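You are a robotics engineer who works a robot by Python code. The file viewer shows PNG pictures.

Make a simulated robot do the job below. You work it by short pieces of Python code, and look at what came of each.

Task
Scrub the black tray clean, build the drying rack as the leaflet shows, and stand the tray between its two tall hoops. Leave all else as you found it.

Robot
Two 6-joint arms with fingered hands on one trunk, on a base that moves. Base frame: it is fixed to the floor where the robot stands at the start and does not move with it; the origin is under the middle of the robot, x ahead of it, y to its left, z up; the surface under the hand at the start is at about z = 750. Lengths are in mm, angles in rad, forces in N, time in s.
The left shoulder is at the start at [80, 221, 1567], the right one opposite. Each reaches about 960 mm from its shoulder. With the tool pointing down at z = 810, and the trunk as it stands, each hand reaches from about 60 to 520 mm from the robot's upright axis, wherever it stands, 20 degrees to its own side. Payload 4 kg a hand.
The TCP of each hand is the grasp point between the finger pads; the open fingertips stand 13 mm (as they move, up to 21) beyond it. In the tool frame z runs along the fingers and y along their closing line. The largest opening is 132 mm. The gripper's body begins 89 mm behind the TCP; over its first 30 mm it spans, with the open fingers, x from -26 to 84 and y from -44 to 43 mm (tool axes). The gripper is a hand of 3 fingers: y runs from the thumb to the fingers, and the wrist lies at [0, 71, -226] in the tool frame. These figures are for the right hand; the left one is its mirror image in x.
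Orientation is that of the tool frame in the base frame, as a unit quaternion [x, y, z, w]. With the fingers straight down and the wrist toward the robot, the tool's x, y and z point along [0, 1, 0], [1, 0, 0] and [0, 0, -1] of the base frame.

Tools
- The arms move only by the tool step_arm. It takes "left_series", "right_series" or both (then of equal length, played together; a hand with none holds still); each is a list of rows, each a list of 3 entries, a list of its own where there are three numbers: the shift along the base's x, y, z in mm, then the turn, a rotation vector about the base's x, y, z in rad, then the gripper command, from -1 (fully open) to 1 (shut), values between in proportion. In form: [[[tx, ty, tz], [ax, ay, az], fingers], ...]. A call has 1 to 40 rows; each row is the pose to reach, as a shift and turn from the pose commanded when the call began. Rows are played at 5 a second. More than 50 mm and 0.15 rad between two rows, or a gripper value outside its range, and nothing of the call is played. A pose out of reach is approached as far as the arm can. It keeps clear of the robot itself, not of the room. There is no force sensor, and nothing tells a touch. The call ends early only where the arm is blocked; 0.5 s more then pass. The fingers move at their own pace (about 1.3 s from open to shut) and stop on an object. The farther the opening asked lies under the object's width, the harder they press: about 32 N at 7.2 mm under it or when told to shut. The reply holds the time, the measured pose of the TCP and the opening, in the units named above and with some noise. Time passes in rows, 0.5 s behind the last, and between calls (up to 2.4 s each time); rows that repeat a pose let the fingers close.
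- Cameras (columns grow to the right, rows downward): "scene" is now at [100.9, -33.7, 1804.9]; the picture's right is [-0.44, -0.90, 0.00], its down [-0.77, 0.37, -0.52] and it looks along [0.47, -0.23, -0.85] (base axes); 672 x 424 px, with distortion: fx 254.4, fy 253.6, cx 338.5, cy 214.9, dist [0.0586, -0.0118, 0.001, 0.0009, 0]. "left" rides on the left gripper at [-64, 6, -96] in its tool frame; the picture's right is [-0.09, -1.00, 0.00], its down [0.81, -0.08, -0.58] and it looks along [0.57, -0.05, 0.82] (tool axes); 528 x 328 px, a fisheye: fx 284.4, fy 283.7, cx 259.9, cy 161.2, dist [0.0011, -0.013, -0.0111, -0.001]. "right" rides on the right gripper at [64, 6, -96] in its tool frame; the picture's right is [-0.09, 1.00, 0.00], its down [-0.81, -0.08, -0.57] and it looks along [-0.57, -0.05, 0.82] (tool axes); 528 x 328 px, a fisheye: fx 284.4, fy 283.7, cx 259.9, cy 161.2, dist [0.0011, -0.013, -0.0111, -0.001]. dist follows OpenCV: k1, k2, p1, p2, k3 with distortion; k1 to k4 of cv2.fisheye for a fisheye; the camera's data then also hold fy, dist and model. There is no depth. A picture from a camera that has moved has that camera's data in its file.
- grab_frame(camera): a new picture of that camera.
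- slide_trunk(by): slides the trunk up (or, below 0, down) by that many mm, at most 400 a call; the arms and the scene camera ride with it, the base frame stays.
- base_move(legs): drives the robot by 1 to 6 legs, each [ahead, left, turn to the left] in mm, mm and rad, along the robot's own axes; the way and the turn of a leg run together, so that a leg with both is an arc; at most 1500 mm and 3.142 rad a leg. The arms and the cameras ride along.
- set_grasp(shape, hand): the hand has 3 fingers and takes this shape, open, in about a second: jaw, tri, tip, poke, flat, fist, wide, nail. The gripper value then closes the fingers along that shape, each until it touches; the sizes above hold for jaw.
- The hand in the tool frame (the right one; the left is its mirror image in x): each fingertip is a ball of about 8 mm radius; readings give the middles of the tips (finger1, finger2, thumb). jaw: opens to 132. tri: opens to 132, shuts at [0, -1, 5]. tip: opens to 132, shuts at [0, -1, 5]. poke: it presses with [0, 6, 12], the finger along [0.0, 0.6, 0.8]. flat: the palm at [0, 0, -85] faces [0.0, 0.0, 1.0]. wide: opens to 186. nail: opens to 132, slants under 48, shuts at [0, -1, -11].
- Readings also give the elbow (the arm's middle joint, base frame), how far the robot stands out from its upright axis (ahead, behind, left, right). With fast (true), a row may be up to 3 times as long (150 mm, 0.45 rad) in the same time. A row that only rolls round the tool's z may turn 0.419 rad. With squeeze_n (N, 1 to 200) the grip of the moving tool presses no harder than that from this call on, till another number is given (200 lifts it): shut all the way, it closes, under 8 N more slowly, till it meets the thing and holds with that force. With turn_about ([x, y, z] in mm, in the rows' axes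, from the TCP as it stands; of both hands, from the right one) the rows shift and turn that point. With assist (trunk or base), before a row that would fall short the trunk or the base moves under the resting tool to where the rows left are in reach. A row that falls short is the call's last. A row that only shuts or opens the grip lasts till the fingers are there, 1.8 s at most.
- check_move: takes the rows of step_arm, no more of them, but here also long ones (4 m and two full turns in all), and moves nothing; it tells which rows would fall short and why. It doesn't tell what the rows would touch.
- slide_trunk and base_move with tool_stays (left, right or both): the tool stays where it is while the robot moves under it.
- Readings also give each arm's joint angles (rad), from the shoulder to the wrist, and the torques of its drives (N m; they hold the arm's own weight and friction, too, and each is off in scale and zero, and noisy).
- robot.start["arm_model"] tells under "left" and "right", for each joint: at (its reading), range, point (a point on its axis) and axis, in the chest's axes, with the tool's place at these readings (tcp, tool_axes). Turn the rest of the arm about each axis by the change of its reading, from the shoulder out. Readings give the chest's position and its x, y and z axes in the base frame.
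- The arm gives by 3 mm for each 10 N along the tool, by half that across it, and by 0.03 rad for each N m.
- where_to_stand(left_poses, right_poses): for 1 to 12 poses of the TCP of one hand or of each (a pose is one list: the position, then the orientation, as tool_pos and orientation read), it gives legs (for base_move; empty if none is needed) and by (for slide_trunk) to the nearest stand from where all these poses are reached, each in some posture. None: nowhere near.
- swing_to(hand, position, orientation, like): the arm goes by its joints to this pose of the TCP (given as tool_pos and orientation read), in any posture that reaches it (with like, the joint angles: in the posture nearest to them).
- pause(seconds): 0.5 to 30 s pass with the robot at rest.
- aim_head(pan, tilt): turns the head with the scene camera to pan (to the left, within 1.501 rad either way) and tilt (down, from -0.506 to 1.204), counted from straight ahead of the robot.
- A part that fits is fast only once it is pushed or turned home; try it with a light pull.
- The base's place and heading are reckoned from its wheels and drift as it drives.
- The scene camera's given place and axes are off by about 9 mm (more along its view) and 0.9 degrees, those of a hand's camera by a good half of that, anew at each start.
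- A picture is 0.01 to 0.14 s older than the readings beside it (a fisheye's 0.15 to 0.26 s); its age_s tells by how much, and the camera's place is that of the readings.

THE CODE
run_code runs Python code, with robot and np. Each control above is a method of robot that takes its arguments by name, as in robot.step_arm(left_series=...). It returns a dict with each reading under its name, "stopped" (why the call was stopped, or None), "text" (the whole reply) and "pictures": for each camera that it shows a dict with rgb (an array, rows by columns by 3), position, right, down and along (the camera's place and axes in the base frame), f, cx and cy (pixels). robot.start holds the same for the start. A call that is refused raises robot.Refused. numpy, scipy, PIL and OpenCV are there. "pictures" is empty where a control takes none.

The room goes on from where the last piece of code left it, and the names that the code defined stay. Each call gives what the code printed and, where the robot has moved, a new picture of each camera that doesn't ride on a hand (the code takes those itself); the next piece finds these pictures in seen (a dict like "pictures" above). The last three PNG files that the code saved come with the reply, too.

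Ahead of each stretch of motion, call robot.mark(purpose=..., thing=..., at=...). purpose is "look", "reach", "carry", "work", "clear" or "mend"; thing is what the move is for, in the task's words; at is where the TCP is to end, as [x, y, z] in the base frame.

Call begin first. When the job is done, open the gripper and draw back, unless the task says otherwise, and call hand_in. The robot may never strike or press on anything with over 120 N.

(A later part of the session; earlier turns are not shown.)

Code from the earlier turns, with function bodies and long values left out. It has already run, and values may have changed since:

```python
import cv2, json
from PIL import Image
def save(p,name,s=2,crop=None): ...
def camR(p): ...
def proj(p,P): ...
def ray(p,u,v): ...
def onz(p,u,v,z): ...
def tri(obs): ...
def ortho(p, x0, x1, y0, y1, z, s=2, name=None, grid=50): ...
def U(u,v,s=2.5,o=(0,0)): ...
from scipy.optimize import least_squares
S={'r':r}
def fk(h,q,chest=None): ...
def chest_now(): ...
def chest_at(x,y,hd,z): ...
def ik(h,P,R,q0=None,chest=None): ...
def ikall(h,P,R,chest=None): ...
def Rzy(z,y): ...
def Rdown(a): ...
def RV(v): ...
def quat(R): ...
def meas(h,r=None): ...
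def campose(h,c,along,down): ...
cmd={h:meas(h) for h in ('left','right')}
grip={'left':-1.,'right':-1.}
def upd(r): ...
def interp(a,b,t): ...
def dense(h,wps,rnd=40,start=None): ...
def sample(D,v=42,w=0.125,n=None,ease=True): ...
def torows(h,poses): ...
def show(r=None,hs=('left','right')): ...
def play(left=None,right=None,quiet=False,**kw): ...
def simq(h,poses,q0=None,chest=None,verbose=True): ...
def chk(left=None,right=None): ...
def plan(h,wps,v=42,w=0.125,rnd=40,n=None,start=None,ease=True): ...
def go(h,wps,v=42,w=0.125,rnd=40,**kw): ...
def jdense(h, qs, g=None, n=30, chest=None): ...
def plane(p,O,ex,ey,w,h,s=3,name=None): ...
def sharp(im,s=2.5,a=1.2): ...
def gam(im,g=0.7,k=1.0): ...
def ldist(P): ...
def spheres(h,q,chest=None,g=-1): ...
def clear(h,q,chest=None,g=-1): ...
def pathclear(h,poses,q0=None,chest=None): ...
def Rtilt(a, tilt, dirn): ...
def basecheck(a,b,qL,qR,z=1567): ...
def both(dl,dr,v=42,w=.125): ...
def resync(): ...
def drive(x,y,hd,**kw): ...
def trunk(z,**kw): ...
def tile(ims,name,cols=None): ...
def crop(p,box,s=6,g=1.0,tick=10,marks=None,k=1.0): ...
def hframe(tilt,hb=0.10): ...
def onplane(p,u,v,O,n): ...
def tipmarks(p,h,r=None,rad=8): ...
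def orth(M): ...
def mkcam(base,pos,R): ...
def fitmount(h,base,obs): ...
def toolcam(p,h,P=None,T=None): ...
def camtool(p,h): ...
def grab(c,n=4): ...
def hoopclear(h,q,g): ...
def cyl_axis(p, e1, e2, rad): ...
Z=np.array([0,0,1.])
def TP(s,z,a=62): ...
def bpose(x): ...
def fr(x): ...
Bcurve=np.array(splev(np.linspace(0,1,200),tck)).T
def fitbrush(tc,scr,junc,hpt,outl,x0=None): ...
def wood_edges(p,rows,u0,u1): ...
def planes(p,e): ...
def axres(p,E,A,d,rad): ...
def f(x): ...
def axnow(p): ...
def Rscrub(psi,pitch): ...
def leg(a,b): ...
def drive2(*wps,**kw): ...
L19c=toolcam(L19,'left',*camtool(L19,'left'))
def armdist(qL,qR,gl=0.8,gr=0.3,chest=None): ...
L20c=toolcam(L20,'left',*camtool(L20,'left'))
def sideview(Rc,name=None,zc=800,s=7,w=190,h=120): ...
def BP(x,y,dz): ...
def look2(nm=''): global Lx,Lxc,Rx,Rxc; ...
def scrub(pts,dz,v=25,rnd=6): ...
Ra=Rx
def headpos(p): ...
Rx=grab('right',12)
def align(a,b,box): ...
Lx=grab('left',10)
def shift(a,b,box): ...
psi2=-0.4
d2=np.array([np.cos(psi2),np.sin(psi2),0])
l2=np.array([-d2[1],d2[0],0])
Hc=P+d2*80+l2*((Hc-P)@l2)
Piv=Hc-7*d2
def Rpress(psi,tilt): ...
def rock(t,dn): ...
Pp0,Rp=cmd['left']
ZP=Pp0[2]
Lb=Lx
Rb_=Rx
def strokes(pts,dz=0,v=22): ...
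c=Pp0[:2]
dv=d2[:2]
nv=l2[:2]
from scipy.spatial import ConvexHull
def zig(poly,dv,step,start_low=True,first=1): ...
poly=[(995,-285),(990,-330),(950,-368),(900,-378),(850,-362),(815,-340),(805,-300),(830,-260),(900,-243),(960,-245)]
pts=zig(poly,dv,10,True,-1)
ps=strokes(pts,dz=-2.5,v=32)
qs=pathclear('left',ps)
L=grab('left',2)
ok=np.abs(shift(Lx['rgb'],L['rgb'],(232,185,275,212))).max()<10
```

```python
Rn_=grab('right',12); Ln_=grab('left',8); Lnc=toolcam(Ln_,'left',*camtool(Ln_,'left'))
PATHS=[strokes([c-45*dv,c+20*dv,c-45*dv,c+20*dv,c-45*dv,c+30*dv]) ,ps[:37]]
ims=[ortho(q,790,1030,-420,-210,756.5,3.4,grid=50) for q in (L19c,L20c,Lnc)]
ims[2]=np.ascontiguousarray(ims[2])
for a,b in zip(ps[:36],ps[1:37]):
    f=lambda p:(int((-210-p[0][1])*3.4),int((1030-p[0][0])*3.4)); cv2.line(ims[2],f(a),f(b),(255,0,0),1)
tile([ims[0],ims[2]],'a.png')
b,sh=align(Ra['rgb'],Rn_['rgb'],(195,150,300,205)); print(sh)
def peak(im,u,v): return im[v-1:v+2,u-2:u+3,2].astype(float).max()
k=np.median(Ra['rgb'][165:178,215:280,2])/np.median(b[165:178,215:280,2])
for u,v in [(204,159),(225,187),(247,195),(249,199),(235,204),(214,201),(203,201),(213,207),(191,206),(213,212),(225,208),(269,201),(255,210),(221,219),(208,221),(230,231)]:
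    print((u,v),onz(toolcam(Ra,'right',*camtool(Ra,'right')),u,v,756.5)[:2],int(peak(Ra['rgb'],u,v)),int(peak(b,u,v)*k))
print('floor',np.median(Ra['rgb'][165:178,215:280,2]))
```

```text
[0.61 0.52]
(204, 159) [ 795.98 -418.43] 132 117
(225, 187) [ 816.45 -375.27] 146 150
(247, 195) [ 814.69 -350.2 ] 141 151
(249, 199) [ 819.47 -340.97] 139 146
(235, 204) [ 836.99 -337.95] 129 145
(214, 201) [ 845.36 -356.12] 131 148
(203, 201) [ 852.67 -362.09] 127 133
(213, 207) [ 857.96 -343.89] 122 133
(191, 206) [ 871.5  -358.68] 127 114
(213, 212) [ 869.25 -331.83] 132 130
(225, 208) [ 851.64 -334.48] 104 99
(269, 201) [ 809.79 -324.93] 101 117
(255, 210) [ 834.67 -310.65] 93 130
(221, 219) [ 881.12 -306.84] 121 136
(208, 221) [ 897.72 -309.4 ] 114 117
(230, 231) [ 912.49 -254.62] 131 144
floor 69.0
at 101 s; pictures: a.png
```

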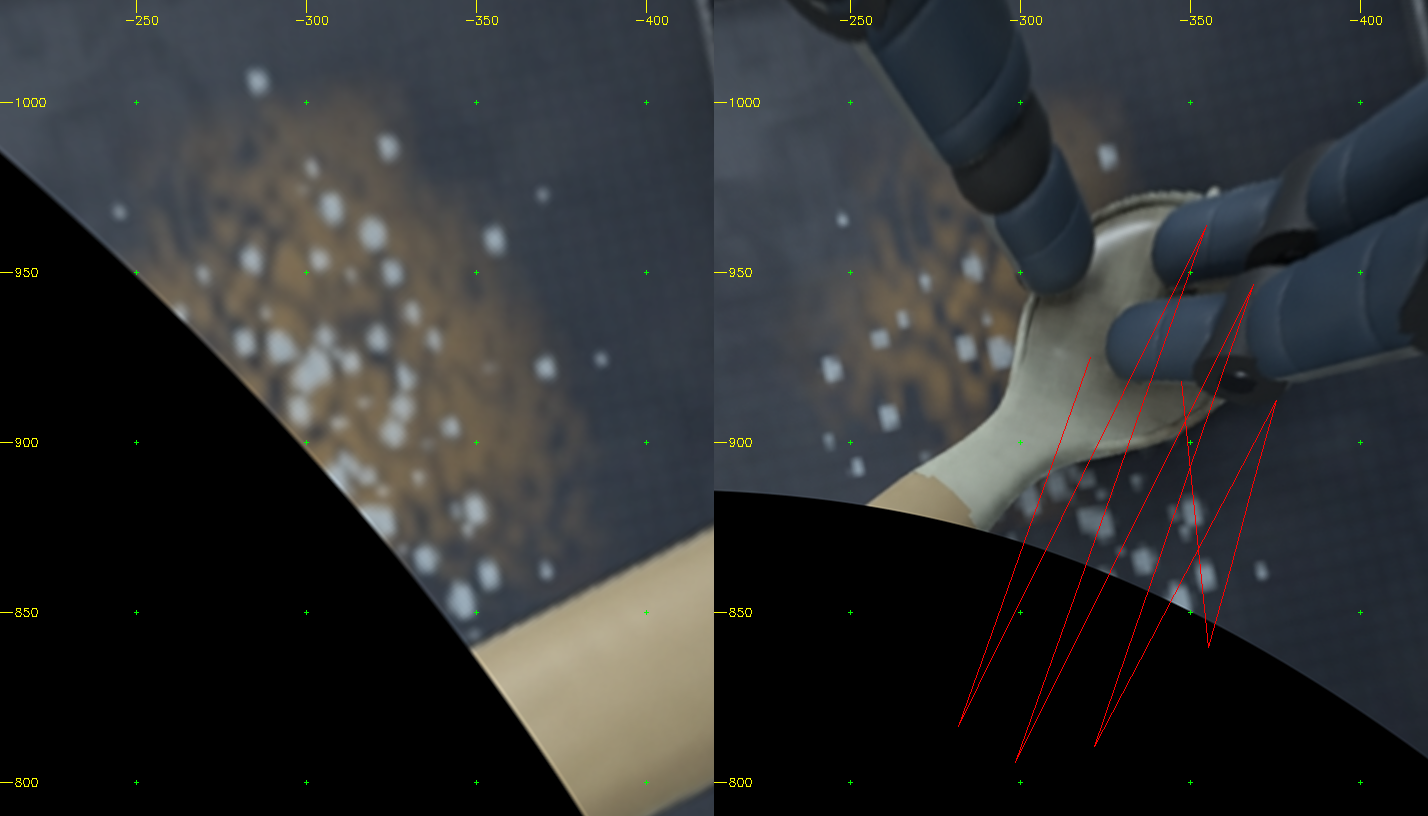

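```python
P0,R0=cmd['left']; piv=P0+R0@np.array([0,12,12.7])
Rl=RV(0.07*d2)@R0; Pl=piv-Rl@np.array([0,12,12.7])
w=[(Pl,Rl,0.83),(Pl,Rl,0.89),(Pl,Rl,0.95),(P0,R0,0.95),(P0+[0,0,-2],R0,0.88),(P0+[0,0,-3],R0,0.88)]
robot.mark(purpose='work',thing='black tray',at=[865,-340,ZP-7])
play(left=w); L=grab('left',3); Image.fromarray(crop(L,(120,0,400,240),3,.8,20)).save('c.png')
c1=np.array([866,-338.])
ps=strokes([c1+20*dv,c1-22*dv,c1+22*dv,c1-22*dv,c1+22*dv,c1-22*dv,c1+22*dv,c1-22*dv,c1+60*dv+10*nv],dz=-7.5,v=22)
play(left=ps); look2()
tile([crop(Rn_,(120,150,330,260),6,.7),crop(Rx,(120,150,330,260),6,.7)],'b.png',1)
```

```text
NOTE ["left joints allow a turn about the tool's z of: [1.222, -4.712]"]
left t 103.4 pos [ 927.5 -319.6  796. ] err [2.56 1.17 8.6 ] rot [-0.001, -0.005, -0.003] gap 7.5 q [ 0.17  0.43  0.    1.18 -0.66 -1.54 -1.65] tq [-0.63  5.36  0.55  0.38  0.99  0.05  0.01]
NOTE ["left joints allow a turn about the tool's z of: [1.222, -4.712]"]
left t 108.9 pos [ 925.4 -349.8  785.9] err [0.24 2.35 0.5 ] rot [-0.003, 0.004, -0.003] gap 7.7 q [ 0.12  0.46  0.    1.1  -0.66 -1.55 -1.59] tq [ 0.26 13.18  0.63  5.22 -0.6   0.1  -0.04]
cam-derived minus cmd [ 1.38  1.74 -1.27] [ 0.51 -0.56  2.66] [[-12.6, 11.3, 5.0], [12.5, 10.8, 5.1], [-0.9, -12.4, 4.1]]
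at 109 s; pictures: scene, c.png, a.png, b.png
```

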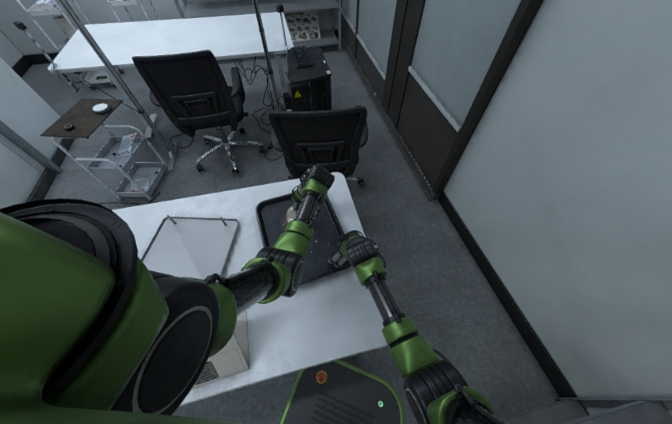

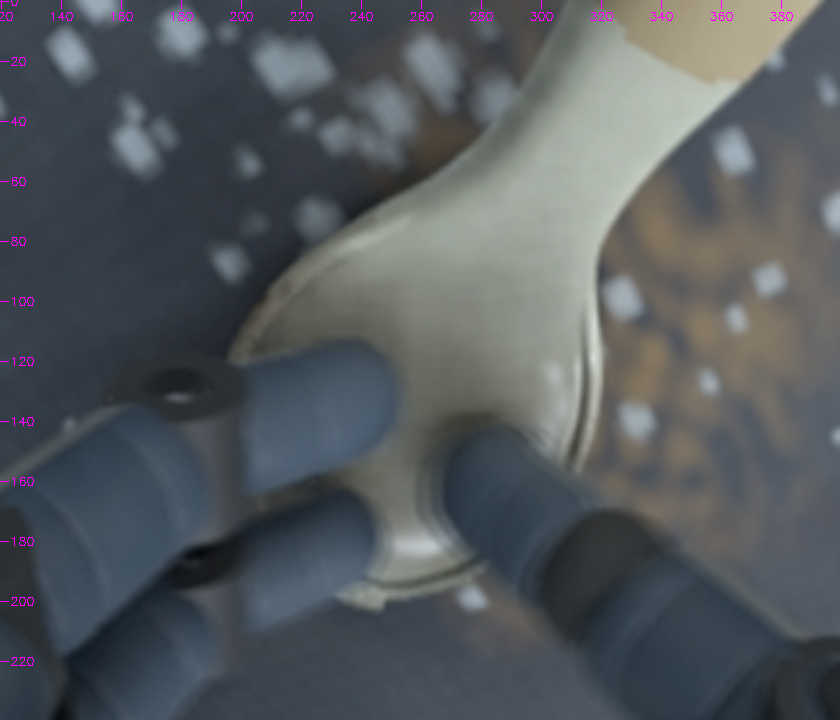

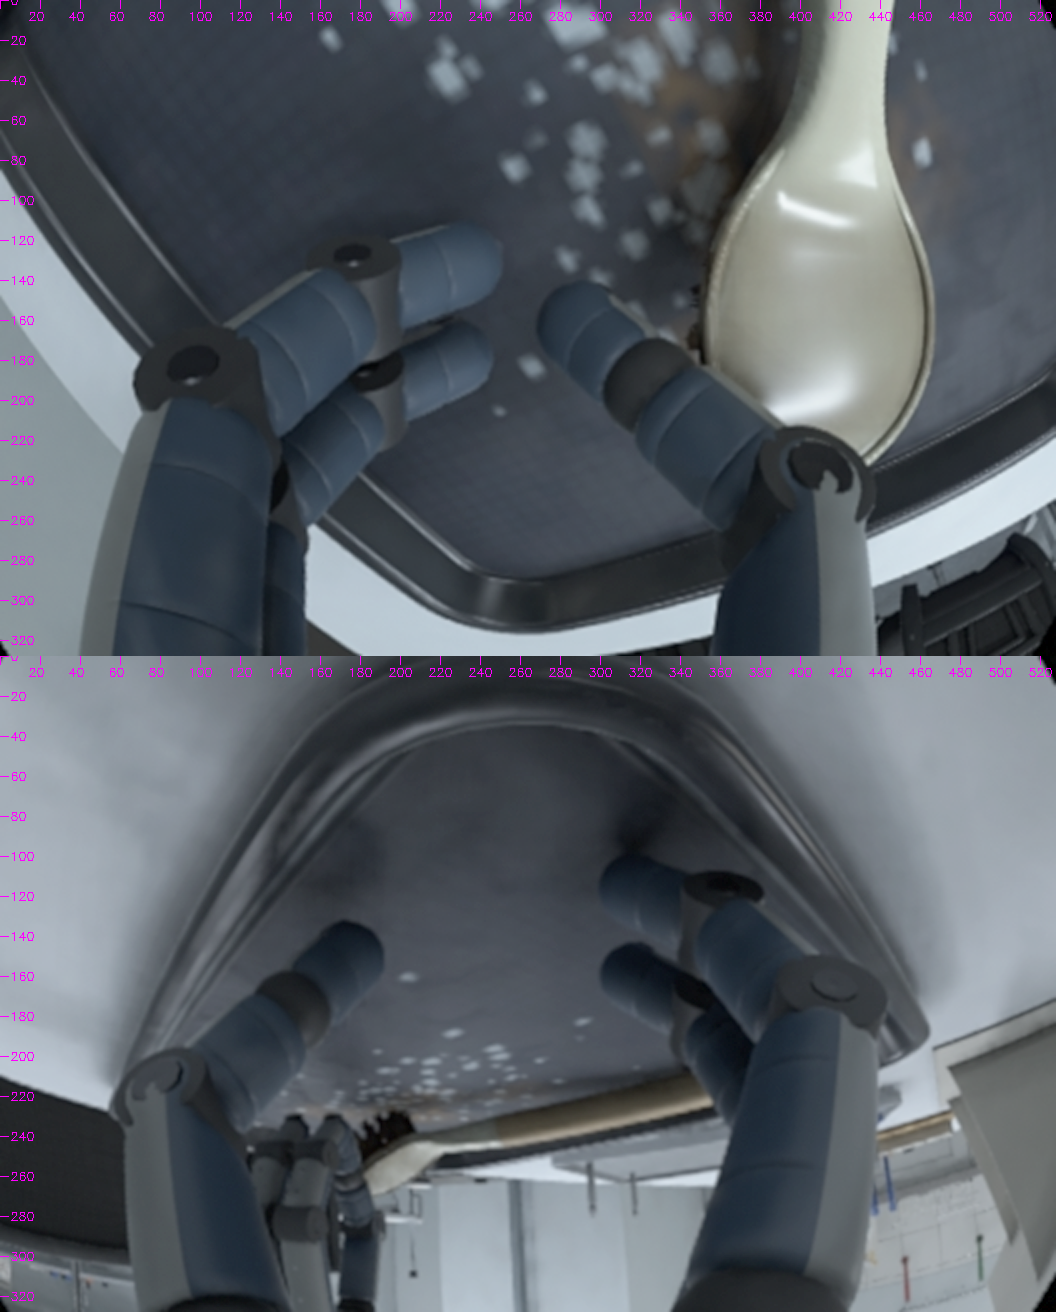

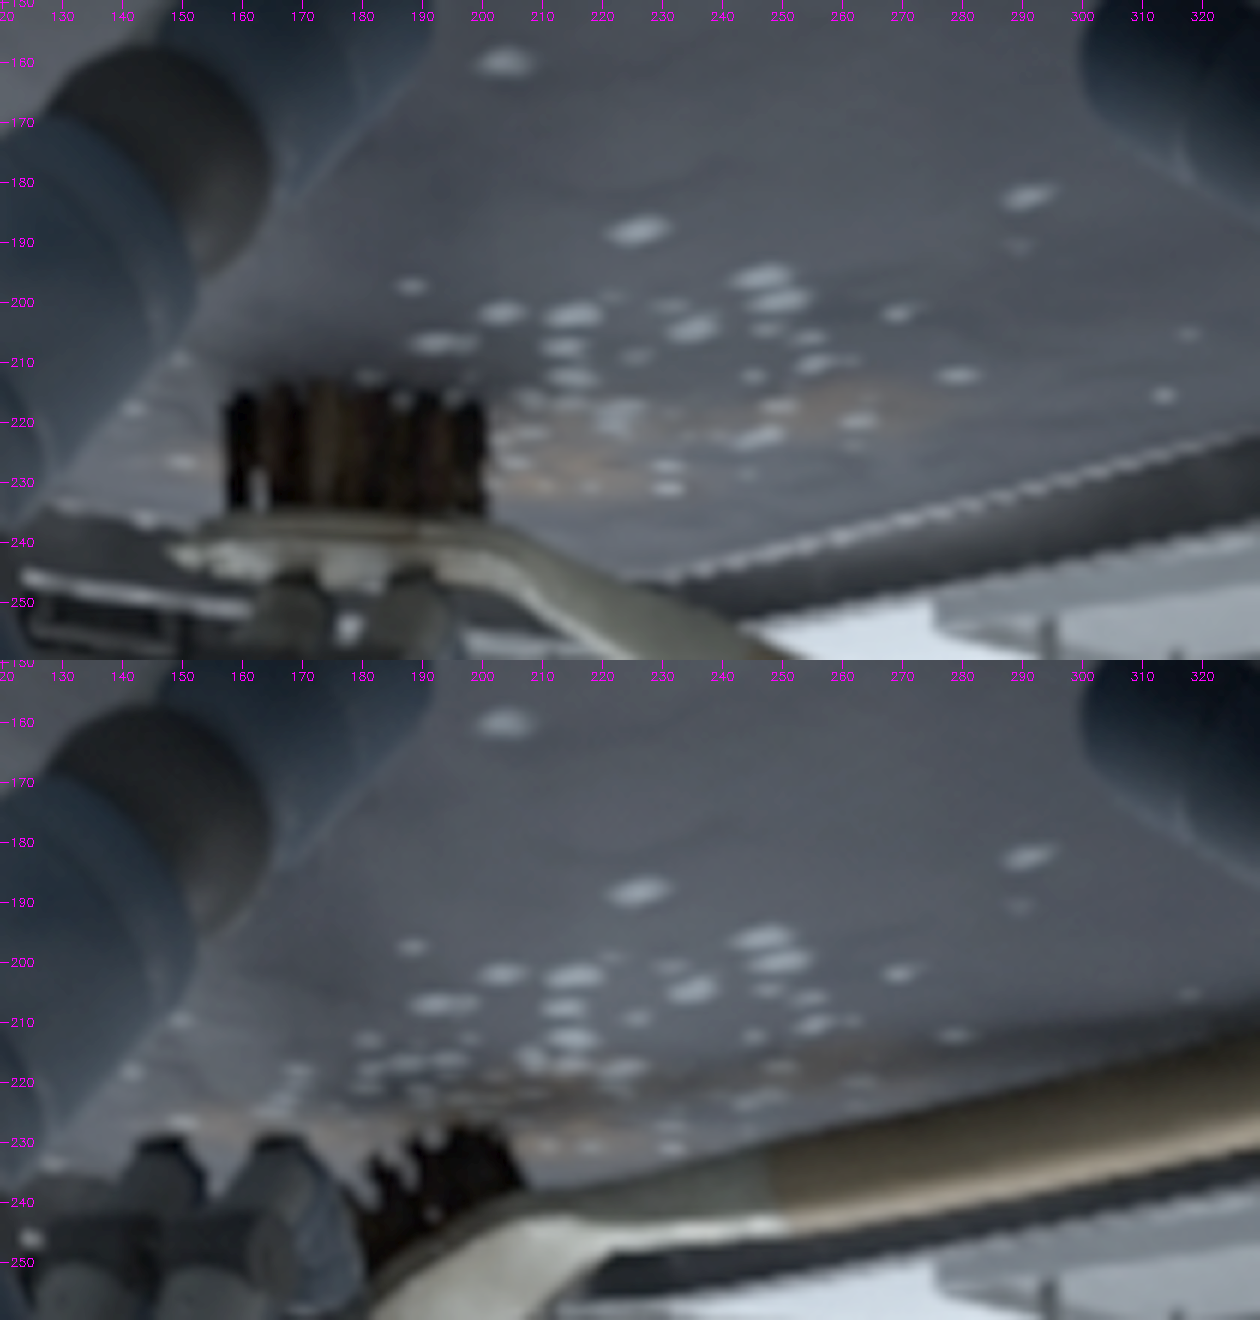

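```python
Ly=grab('left',12); Lyc=toolcam(Ly,'left',*camtool(Ly,'left')); Lbc=toolcam(Lb,'left',*camtool(Lb,'left'))
ims=[gam(ortho(q,845,935,-390,-290,756.5,7,grid=0),0.8,1.4) for q in (Lbc,Lnc,Lyc,L19c)]
tile(ims,'a.png',2)
Rz=grab('right',12)
b,sh=align(Ra['rgb'],Rz['rgb'],(195,150,300,205)); print(sh)
def mass(im,u,v,du=7,dv_=2):
    g=im[...,2].astype(float)**2.2; w=g[v-dv_:v+dv_+1,u-du:u+du+1]; f=np.percentile(g[v-dv_-1:v+dv_+2,u-du-3:u+du+4],12); return np.clip(w/f-1,0,None).sum()
for u,v in [(204,159),(290,182),(225,187),(247,195),(249,199),(235,204),(214,201),(203,201),(213,207),(191,206),(213,212),(225,208),(187,197)]:
    print((u,v),round(mass(Ra['rgb'],u,v)),round(mass(b,u,v)))
```

```text
[0.48 0.65]
(204, 159) 72 76
(290, 182) 57 51
(225, 187) 74 77
(247, 195) 81 87
(249, 199) 99 108
(235, 204) 53 63
(214, 201) 44 80
(203, 201) 29 60
(213, 207) 27 61
(191, 206) 30 97
(213, 212) 47 82
(225, 208) 17 18
(187, 197) 12 46
at 109 s; pictures: a.png
```

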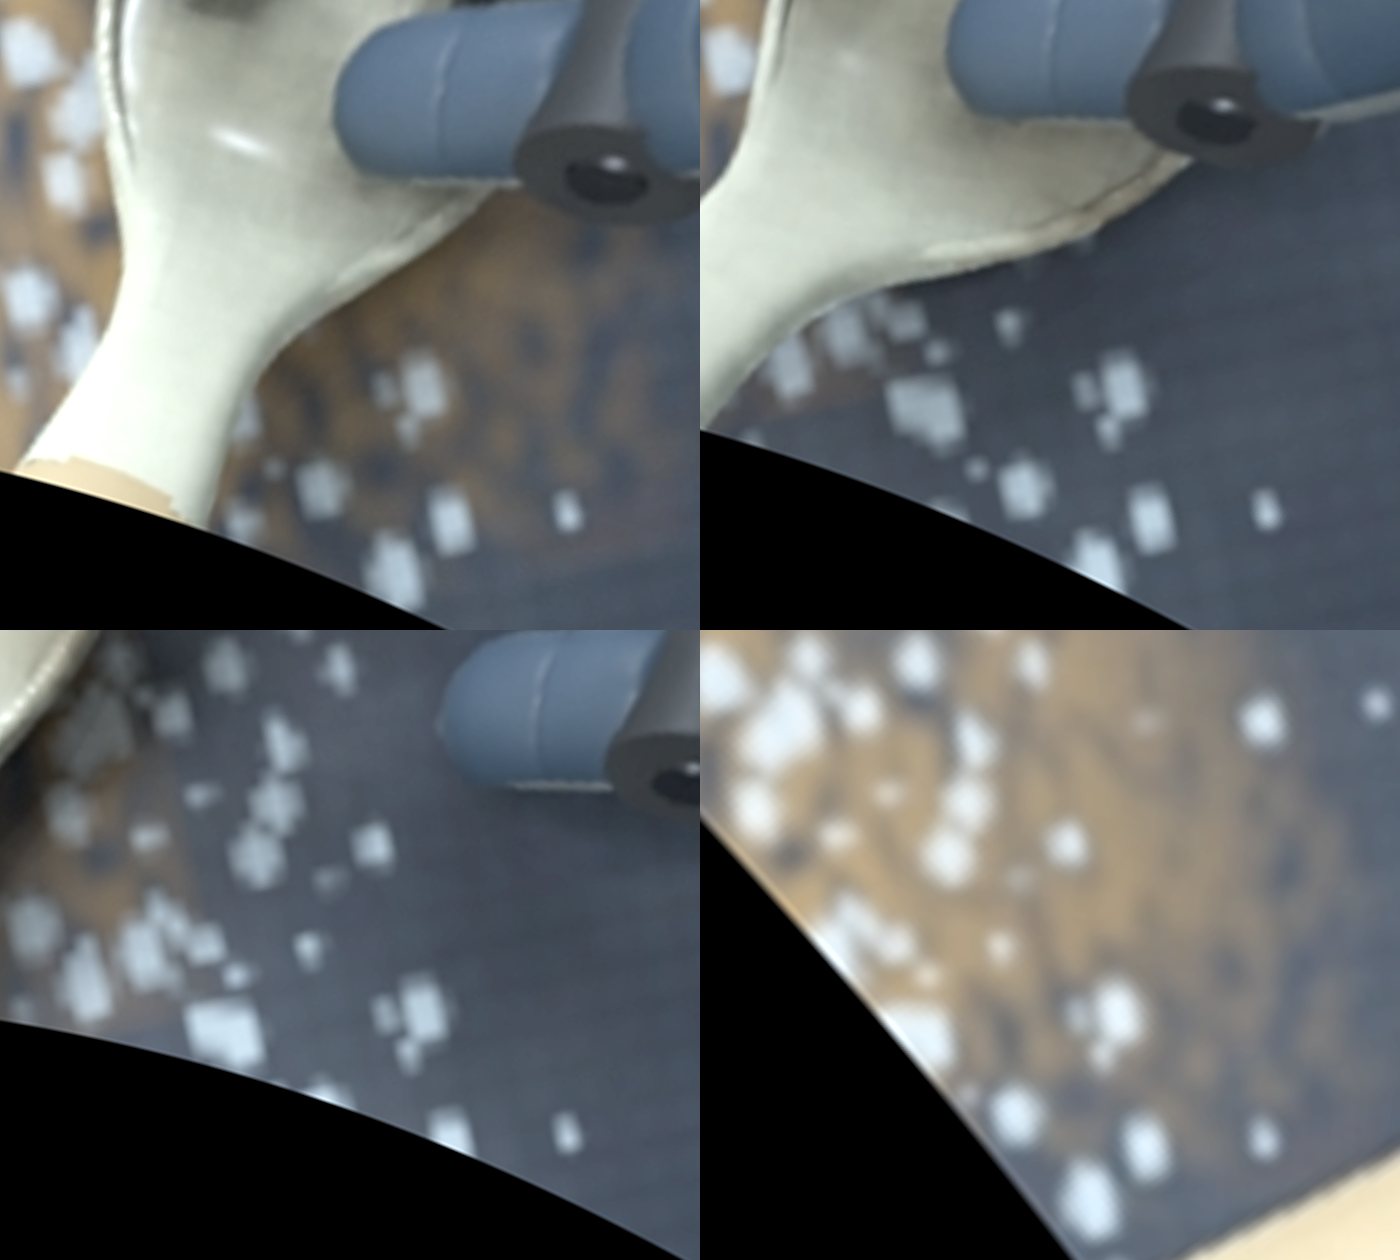

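```python
def headfit(pc,scr=None,outl=(),neck=None,x0=None,zp=754.):
    # brush resting on the floor: unknown x,y,heading,roll of the head's back
    def model(x):
        R=RV([0,0,x[2]])@RV([x[3],0,0]); return lambda B: np.array([x[0],x[1],789+zp-754])+(np.atleast_2d(B)-np.array([63,0,21.]))@R.T
    def fr(x):
        m=model(x); uv=proj(pc,m(Bcurve)); e=[np.linalg.norm(uv-o,axis=1).min() for o in np.array(outl)]
        if neck is not None:
            uv=proj(pc,m(np.array([[a,0,2+0.05*a] for a in np.linspace(-60,30,300)]))); e+=[np.linalg.norm(uv-n_,axis=1).min() for n_ in np.array(neck)]
        return e+[x[3]/0.15]
    s=least_squares(fr,x0); print(s.x,np.array(s.fun)); return s.x,model(s.x)
H0=onz(Lyc,409,160,789); print(H0)
x,m=headfit(Lyc,outl=[(352,165),(357,130),(372,100),(467,160),(462,120),(450,90),(455,205),(440,226)],neck=[(424,5),(420,40)],x0=[H0[0],H0[1],-0.5,0])
Image.fromarray(crop(Ly,(300,0,528,260),4,.9,10,proj(Lyc,m(Bcurve[::6])))).save('a.png')
Rzc=toolcam(Rz,'right',*camtool(Rz,'right')); Image.fromarray(crop(Rz,(120,170,400,300),5,.7,10,proj(Rzc,m(Bcurve[::6])))).save('b.png')
```

```text
[ 938.55 -289.88  789.  ]
[ 935.59 -285.09   -0.27    0.05] [1.79 1.59 2.09 2.37 0.88 3.11 1.16 3.64 1.37 0.39 0.32]
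at 109 s; pictures: a.png, b.png
```

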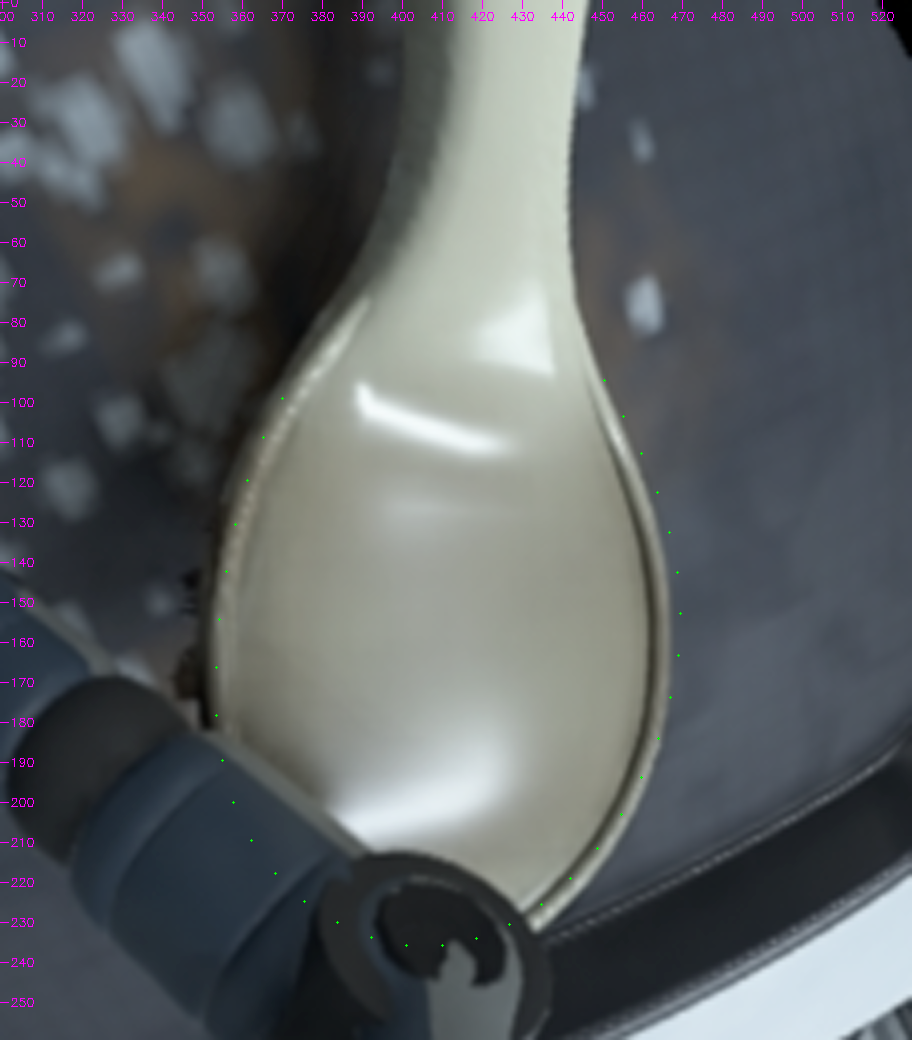

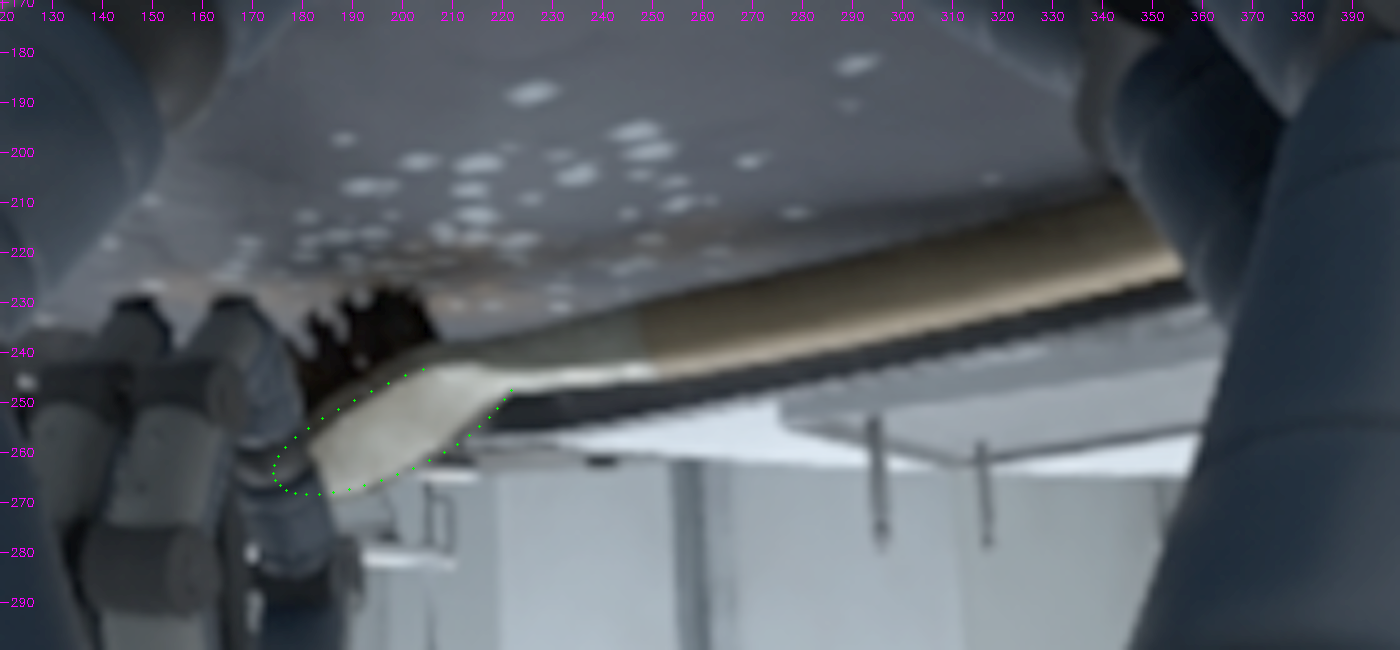

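```python
def seat(Hxy,ps_,g=0.77,fw=3.0,lift=30):
    global psi2,d2,l2,Hc,Piv
    psi2=ps_; d2=np.array([np.cos(psi2),np.sin(psi2),0]); l2=np.array([-d2[1],d2[0],0])
    Hc=np.r_[Hxy,789.]+fw*(d2*0.875+Z*0.485); Piv=np.r_[Hxy,754.]-3.5*d2
    rk=lambda t,dn:rock(t,dn)[:2]+(g,)
    P0,R0=cmd['left']; a=rk(0,-22)
    ps=plan('left',[(P0+[0,0,lift],R0,g),(a[0]+[0,0,10],Rpress(psi2,0.35),g),rk(0,-7)],v=24,w=0.11,rnd=12)
    ps+=[rk(0,-3),rk(0.03,-1)]+[rk(t,-0.3) for t in np.linspace(0.1,0.505,5)]+[rk(0.505,2.0)]
    return ps
ps=seat([936,-285.5],-0.28,lift=42); pathclear('left',ps); print(ps[-1][0],ZP)
robot.mark(purpose='mend',thing='brush',at=ps[-1][0].tolist())
play(left=ps); Pp0,Rp=cmd['left']
Lb2=grab('left',4); Image.fromarray(crop(Lb2,(60,0,480,240),3,.8,20)).save('c.png')
c=Pp0[:2]; dv=d2[:2]; nv=l2[:2]
robot.mark(purpose='work',thing='black tray',at=Pp0.tolist())
ps=[(np.r_[c,ZP-4],Rp,grip['left']),(np.r_[c,ZP-8],Rp,grip['left'])]; st=ps[-1]
for a in (-30,12,-30,12,-30,25):
    seg=plan('left',[(np.r_[c+a*dv,ZP-8],Rp)],v=16,start=st,ease=False); ps+=seg; st=seg[-1]
play(left=ps); look2()
```

```text
left rows 16 worst err 0.0 max jump 0.15 end [ 0.23  0.52  0.    1.03 -0.66 -1.54 -1.57] min [ 0.11  0.11  0.    1.03 -0.69 -1.63 -1.64] max [ 0.24  0.52  0.    1.59 -0.66 -1.24 -1.34]
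  clear {'leaf': 65, 'red': 751, 'blue': 720}
[ 953.22 -291.17  794.6 ] 792.9029085870463
NOTE ["left joints allow a turn about the tool's z of: [1.222, -1.222]"]
left t 112.5 pos [ 953.8 -289.2  797.3] err [0.58 1.97 2.7 ] rot [-0.001, 0.001, -0.003] gap 14.5 q [ 0.24  0.51  0.    1.05 -0.66 -1.55 -1.59] tq [-0.72 11.16  0.49  3.36 -0.07  0.22  0.01]
NOTE ["left joints allow a turn about the tool's z of: [1.222, -0.524]"]
left t 117.1 pos [ 975.6 -296.4  792.9] err [-1.64  1.68  8.  ] rot [-0.001, 0.003, -0.005] gap 14.2 q [ 0.24  0.62  0.    0.86 -0.66 -1.48 -1.54] tq [-0.68  9.    0.65  1.34  0.74  1.    0.3 ]
cam-derived minus cmd [0.61 2.05 6.9 ] [-2.36  1.57  1.93] [[-12.6, 7.2, 2.1], [12.7, 8.7, 2.1], [0.3, -13.8, 2.9]]
at 117 s; pictures: scene, c.png, a.png
```

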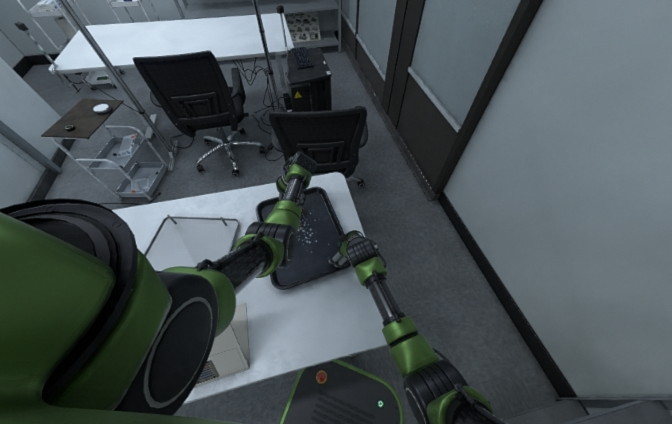

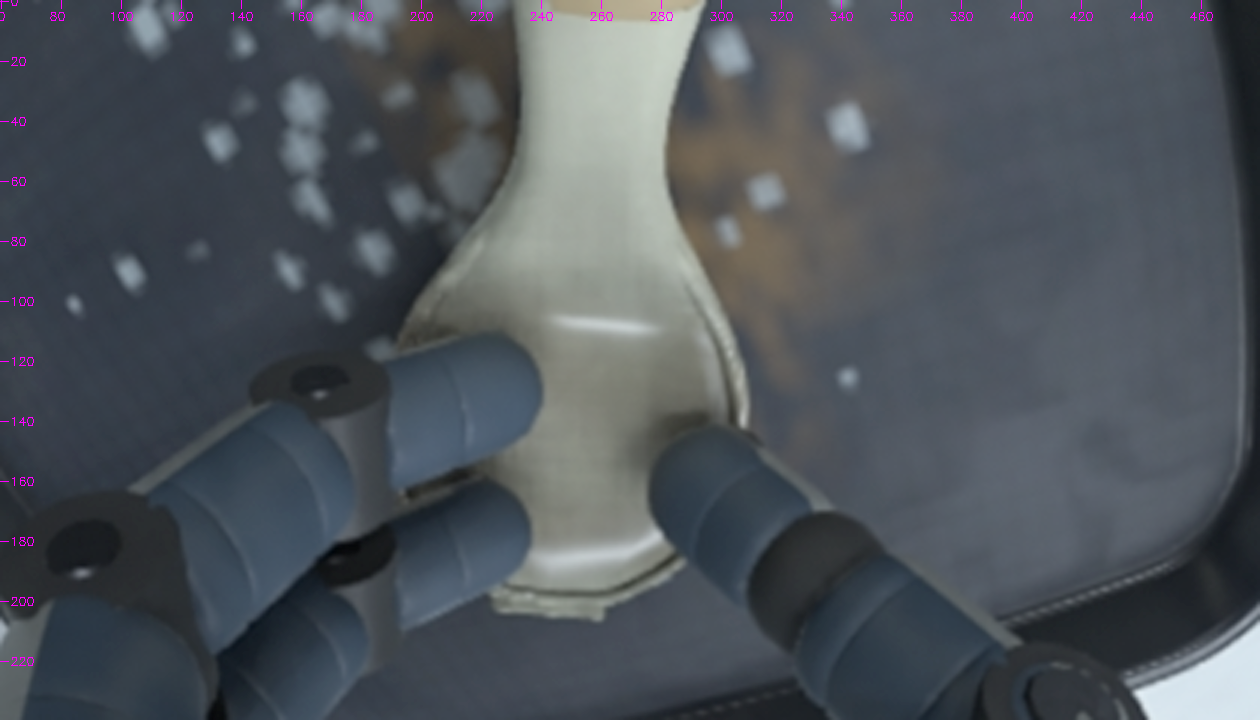

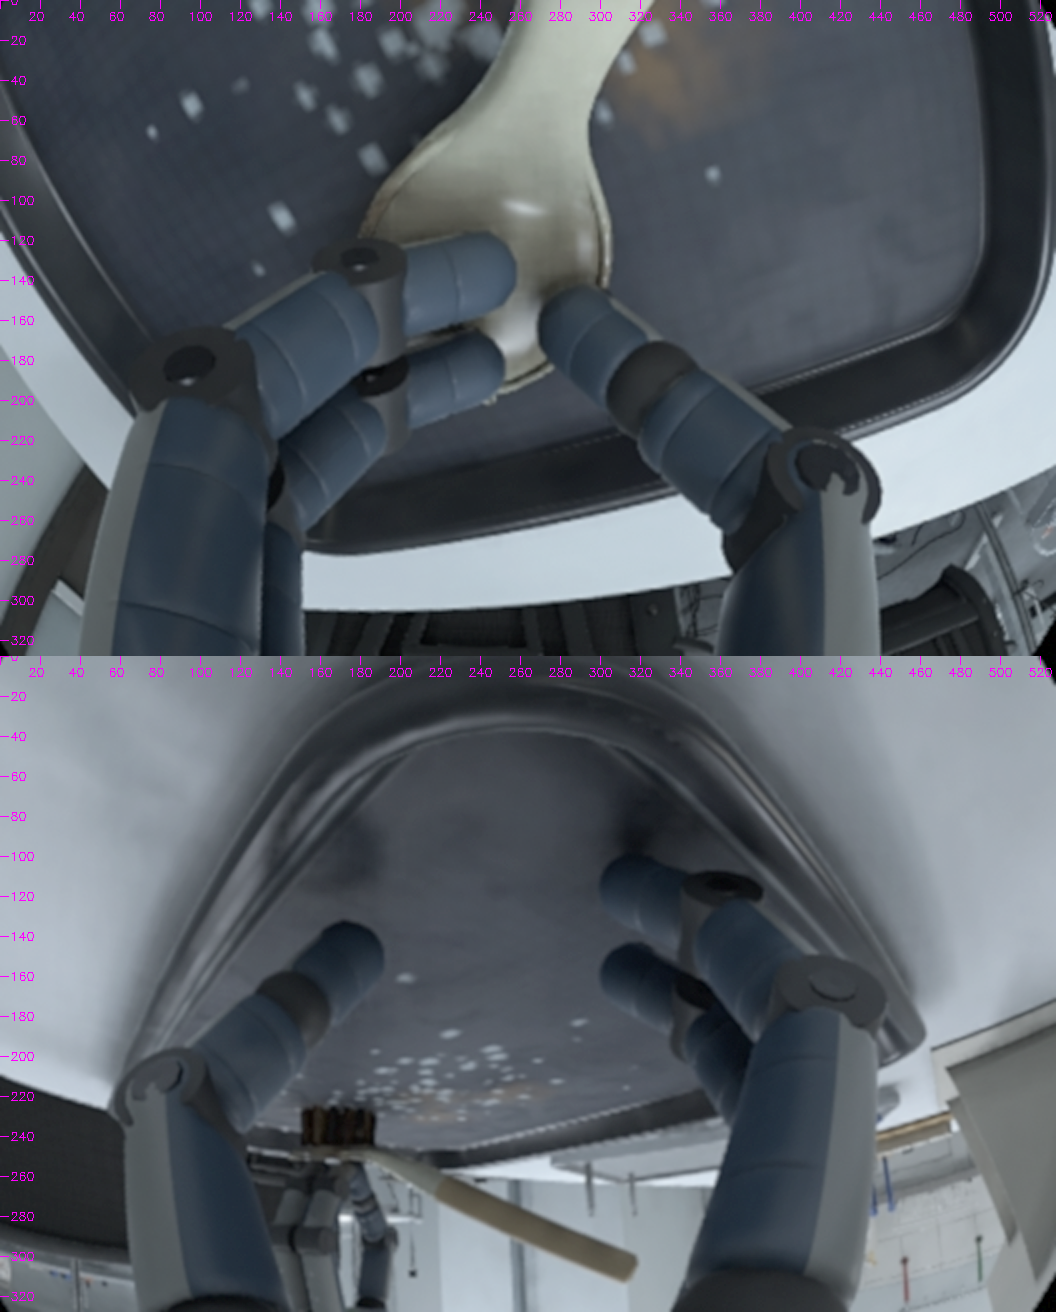

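```python
hd=-0.45; dv=np.array([np.cos(hd),np.sin(hd)])
pts=[(985,-285),(900,-250),(960,-262),(895,-240),(950,-250),(880,-238)]
ps=[(np.r_[cmd['left'][0][:2],ZP-2],Rp,grip['left'])]; st=ps[-1]
for x,y in pts:
    seg=plan('left',[(np.array([x,y,ZP-1.]),Rp)],v=22,start=st,ease=False); ps+=seg; st=seg[-1]
pathclear('left',ps)
play(left=ps); look2()
tile([crop(Rz,(120,150,330,260),6,.7),crop(Rx,(120,150,330,260),6,.7)],'b.png',1)
tile([gam(ortho(q,900,1020,-360,-230,756.5,5,grid=0),0.8,1.3) for q in (Lxc,L19c)],'c.png')
```

```text
left rows 21 worst err 0.0 max jump 0.13 end [ 0.3   0.26  0.    1.41 -0.66 -1.6  -1.7 ] min [ 0.23  0.26  0.    0.8  -0.67 -1.6  -1.7 ] max [ 0.3   0.65  0.    1.41 -0.66 -1.45 -1.52]
  clear {'leaf': 59, 'red': 718, 'blue': 719}
NOTE ["left joints allow a turn about the tool's z of: [1.222, -0.698]"]
left t 122.0 pos [ 881.1 -235.5  790.3] err [ 1.1  2.5 -1.6] rot [-0.001, -0.001, -0.005] gap 16.5 q [ 0.31  0.25  0.    1.43 -0.66 -1.59 -1.71] tq [-0.11 10.44  0.64  5.13 -0.54 -0.03 -0.09]
cam-derived minus cmd [ 2.4  3.3 -0.9] [ 0.11 -0.13  2.71] [[-12.2, 17.0, 4.3], [12.5, 15.4, 5.7], [0.2, -16.8, 4.0]]
at 122 s; pictures: scene, a.png, b.png, c.png
```

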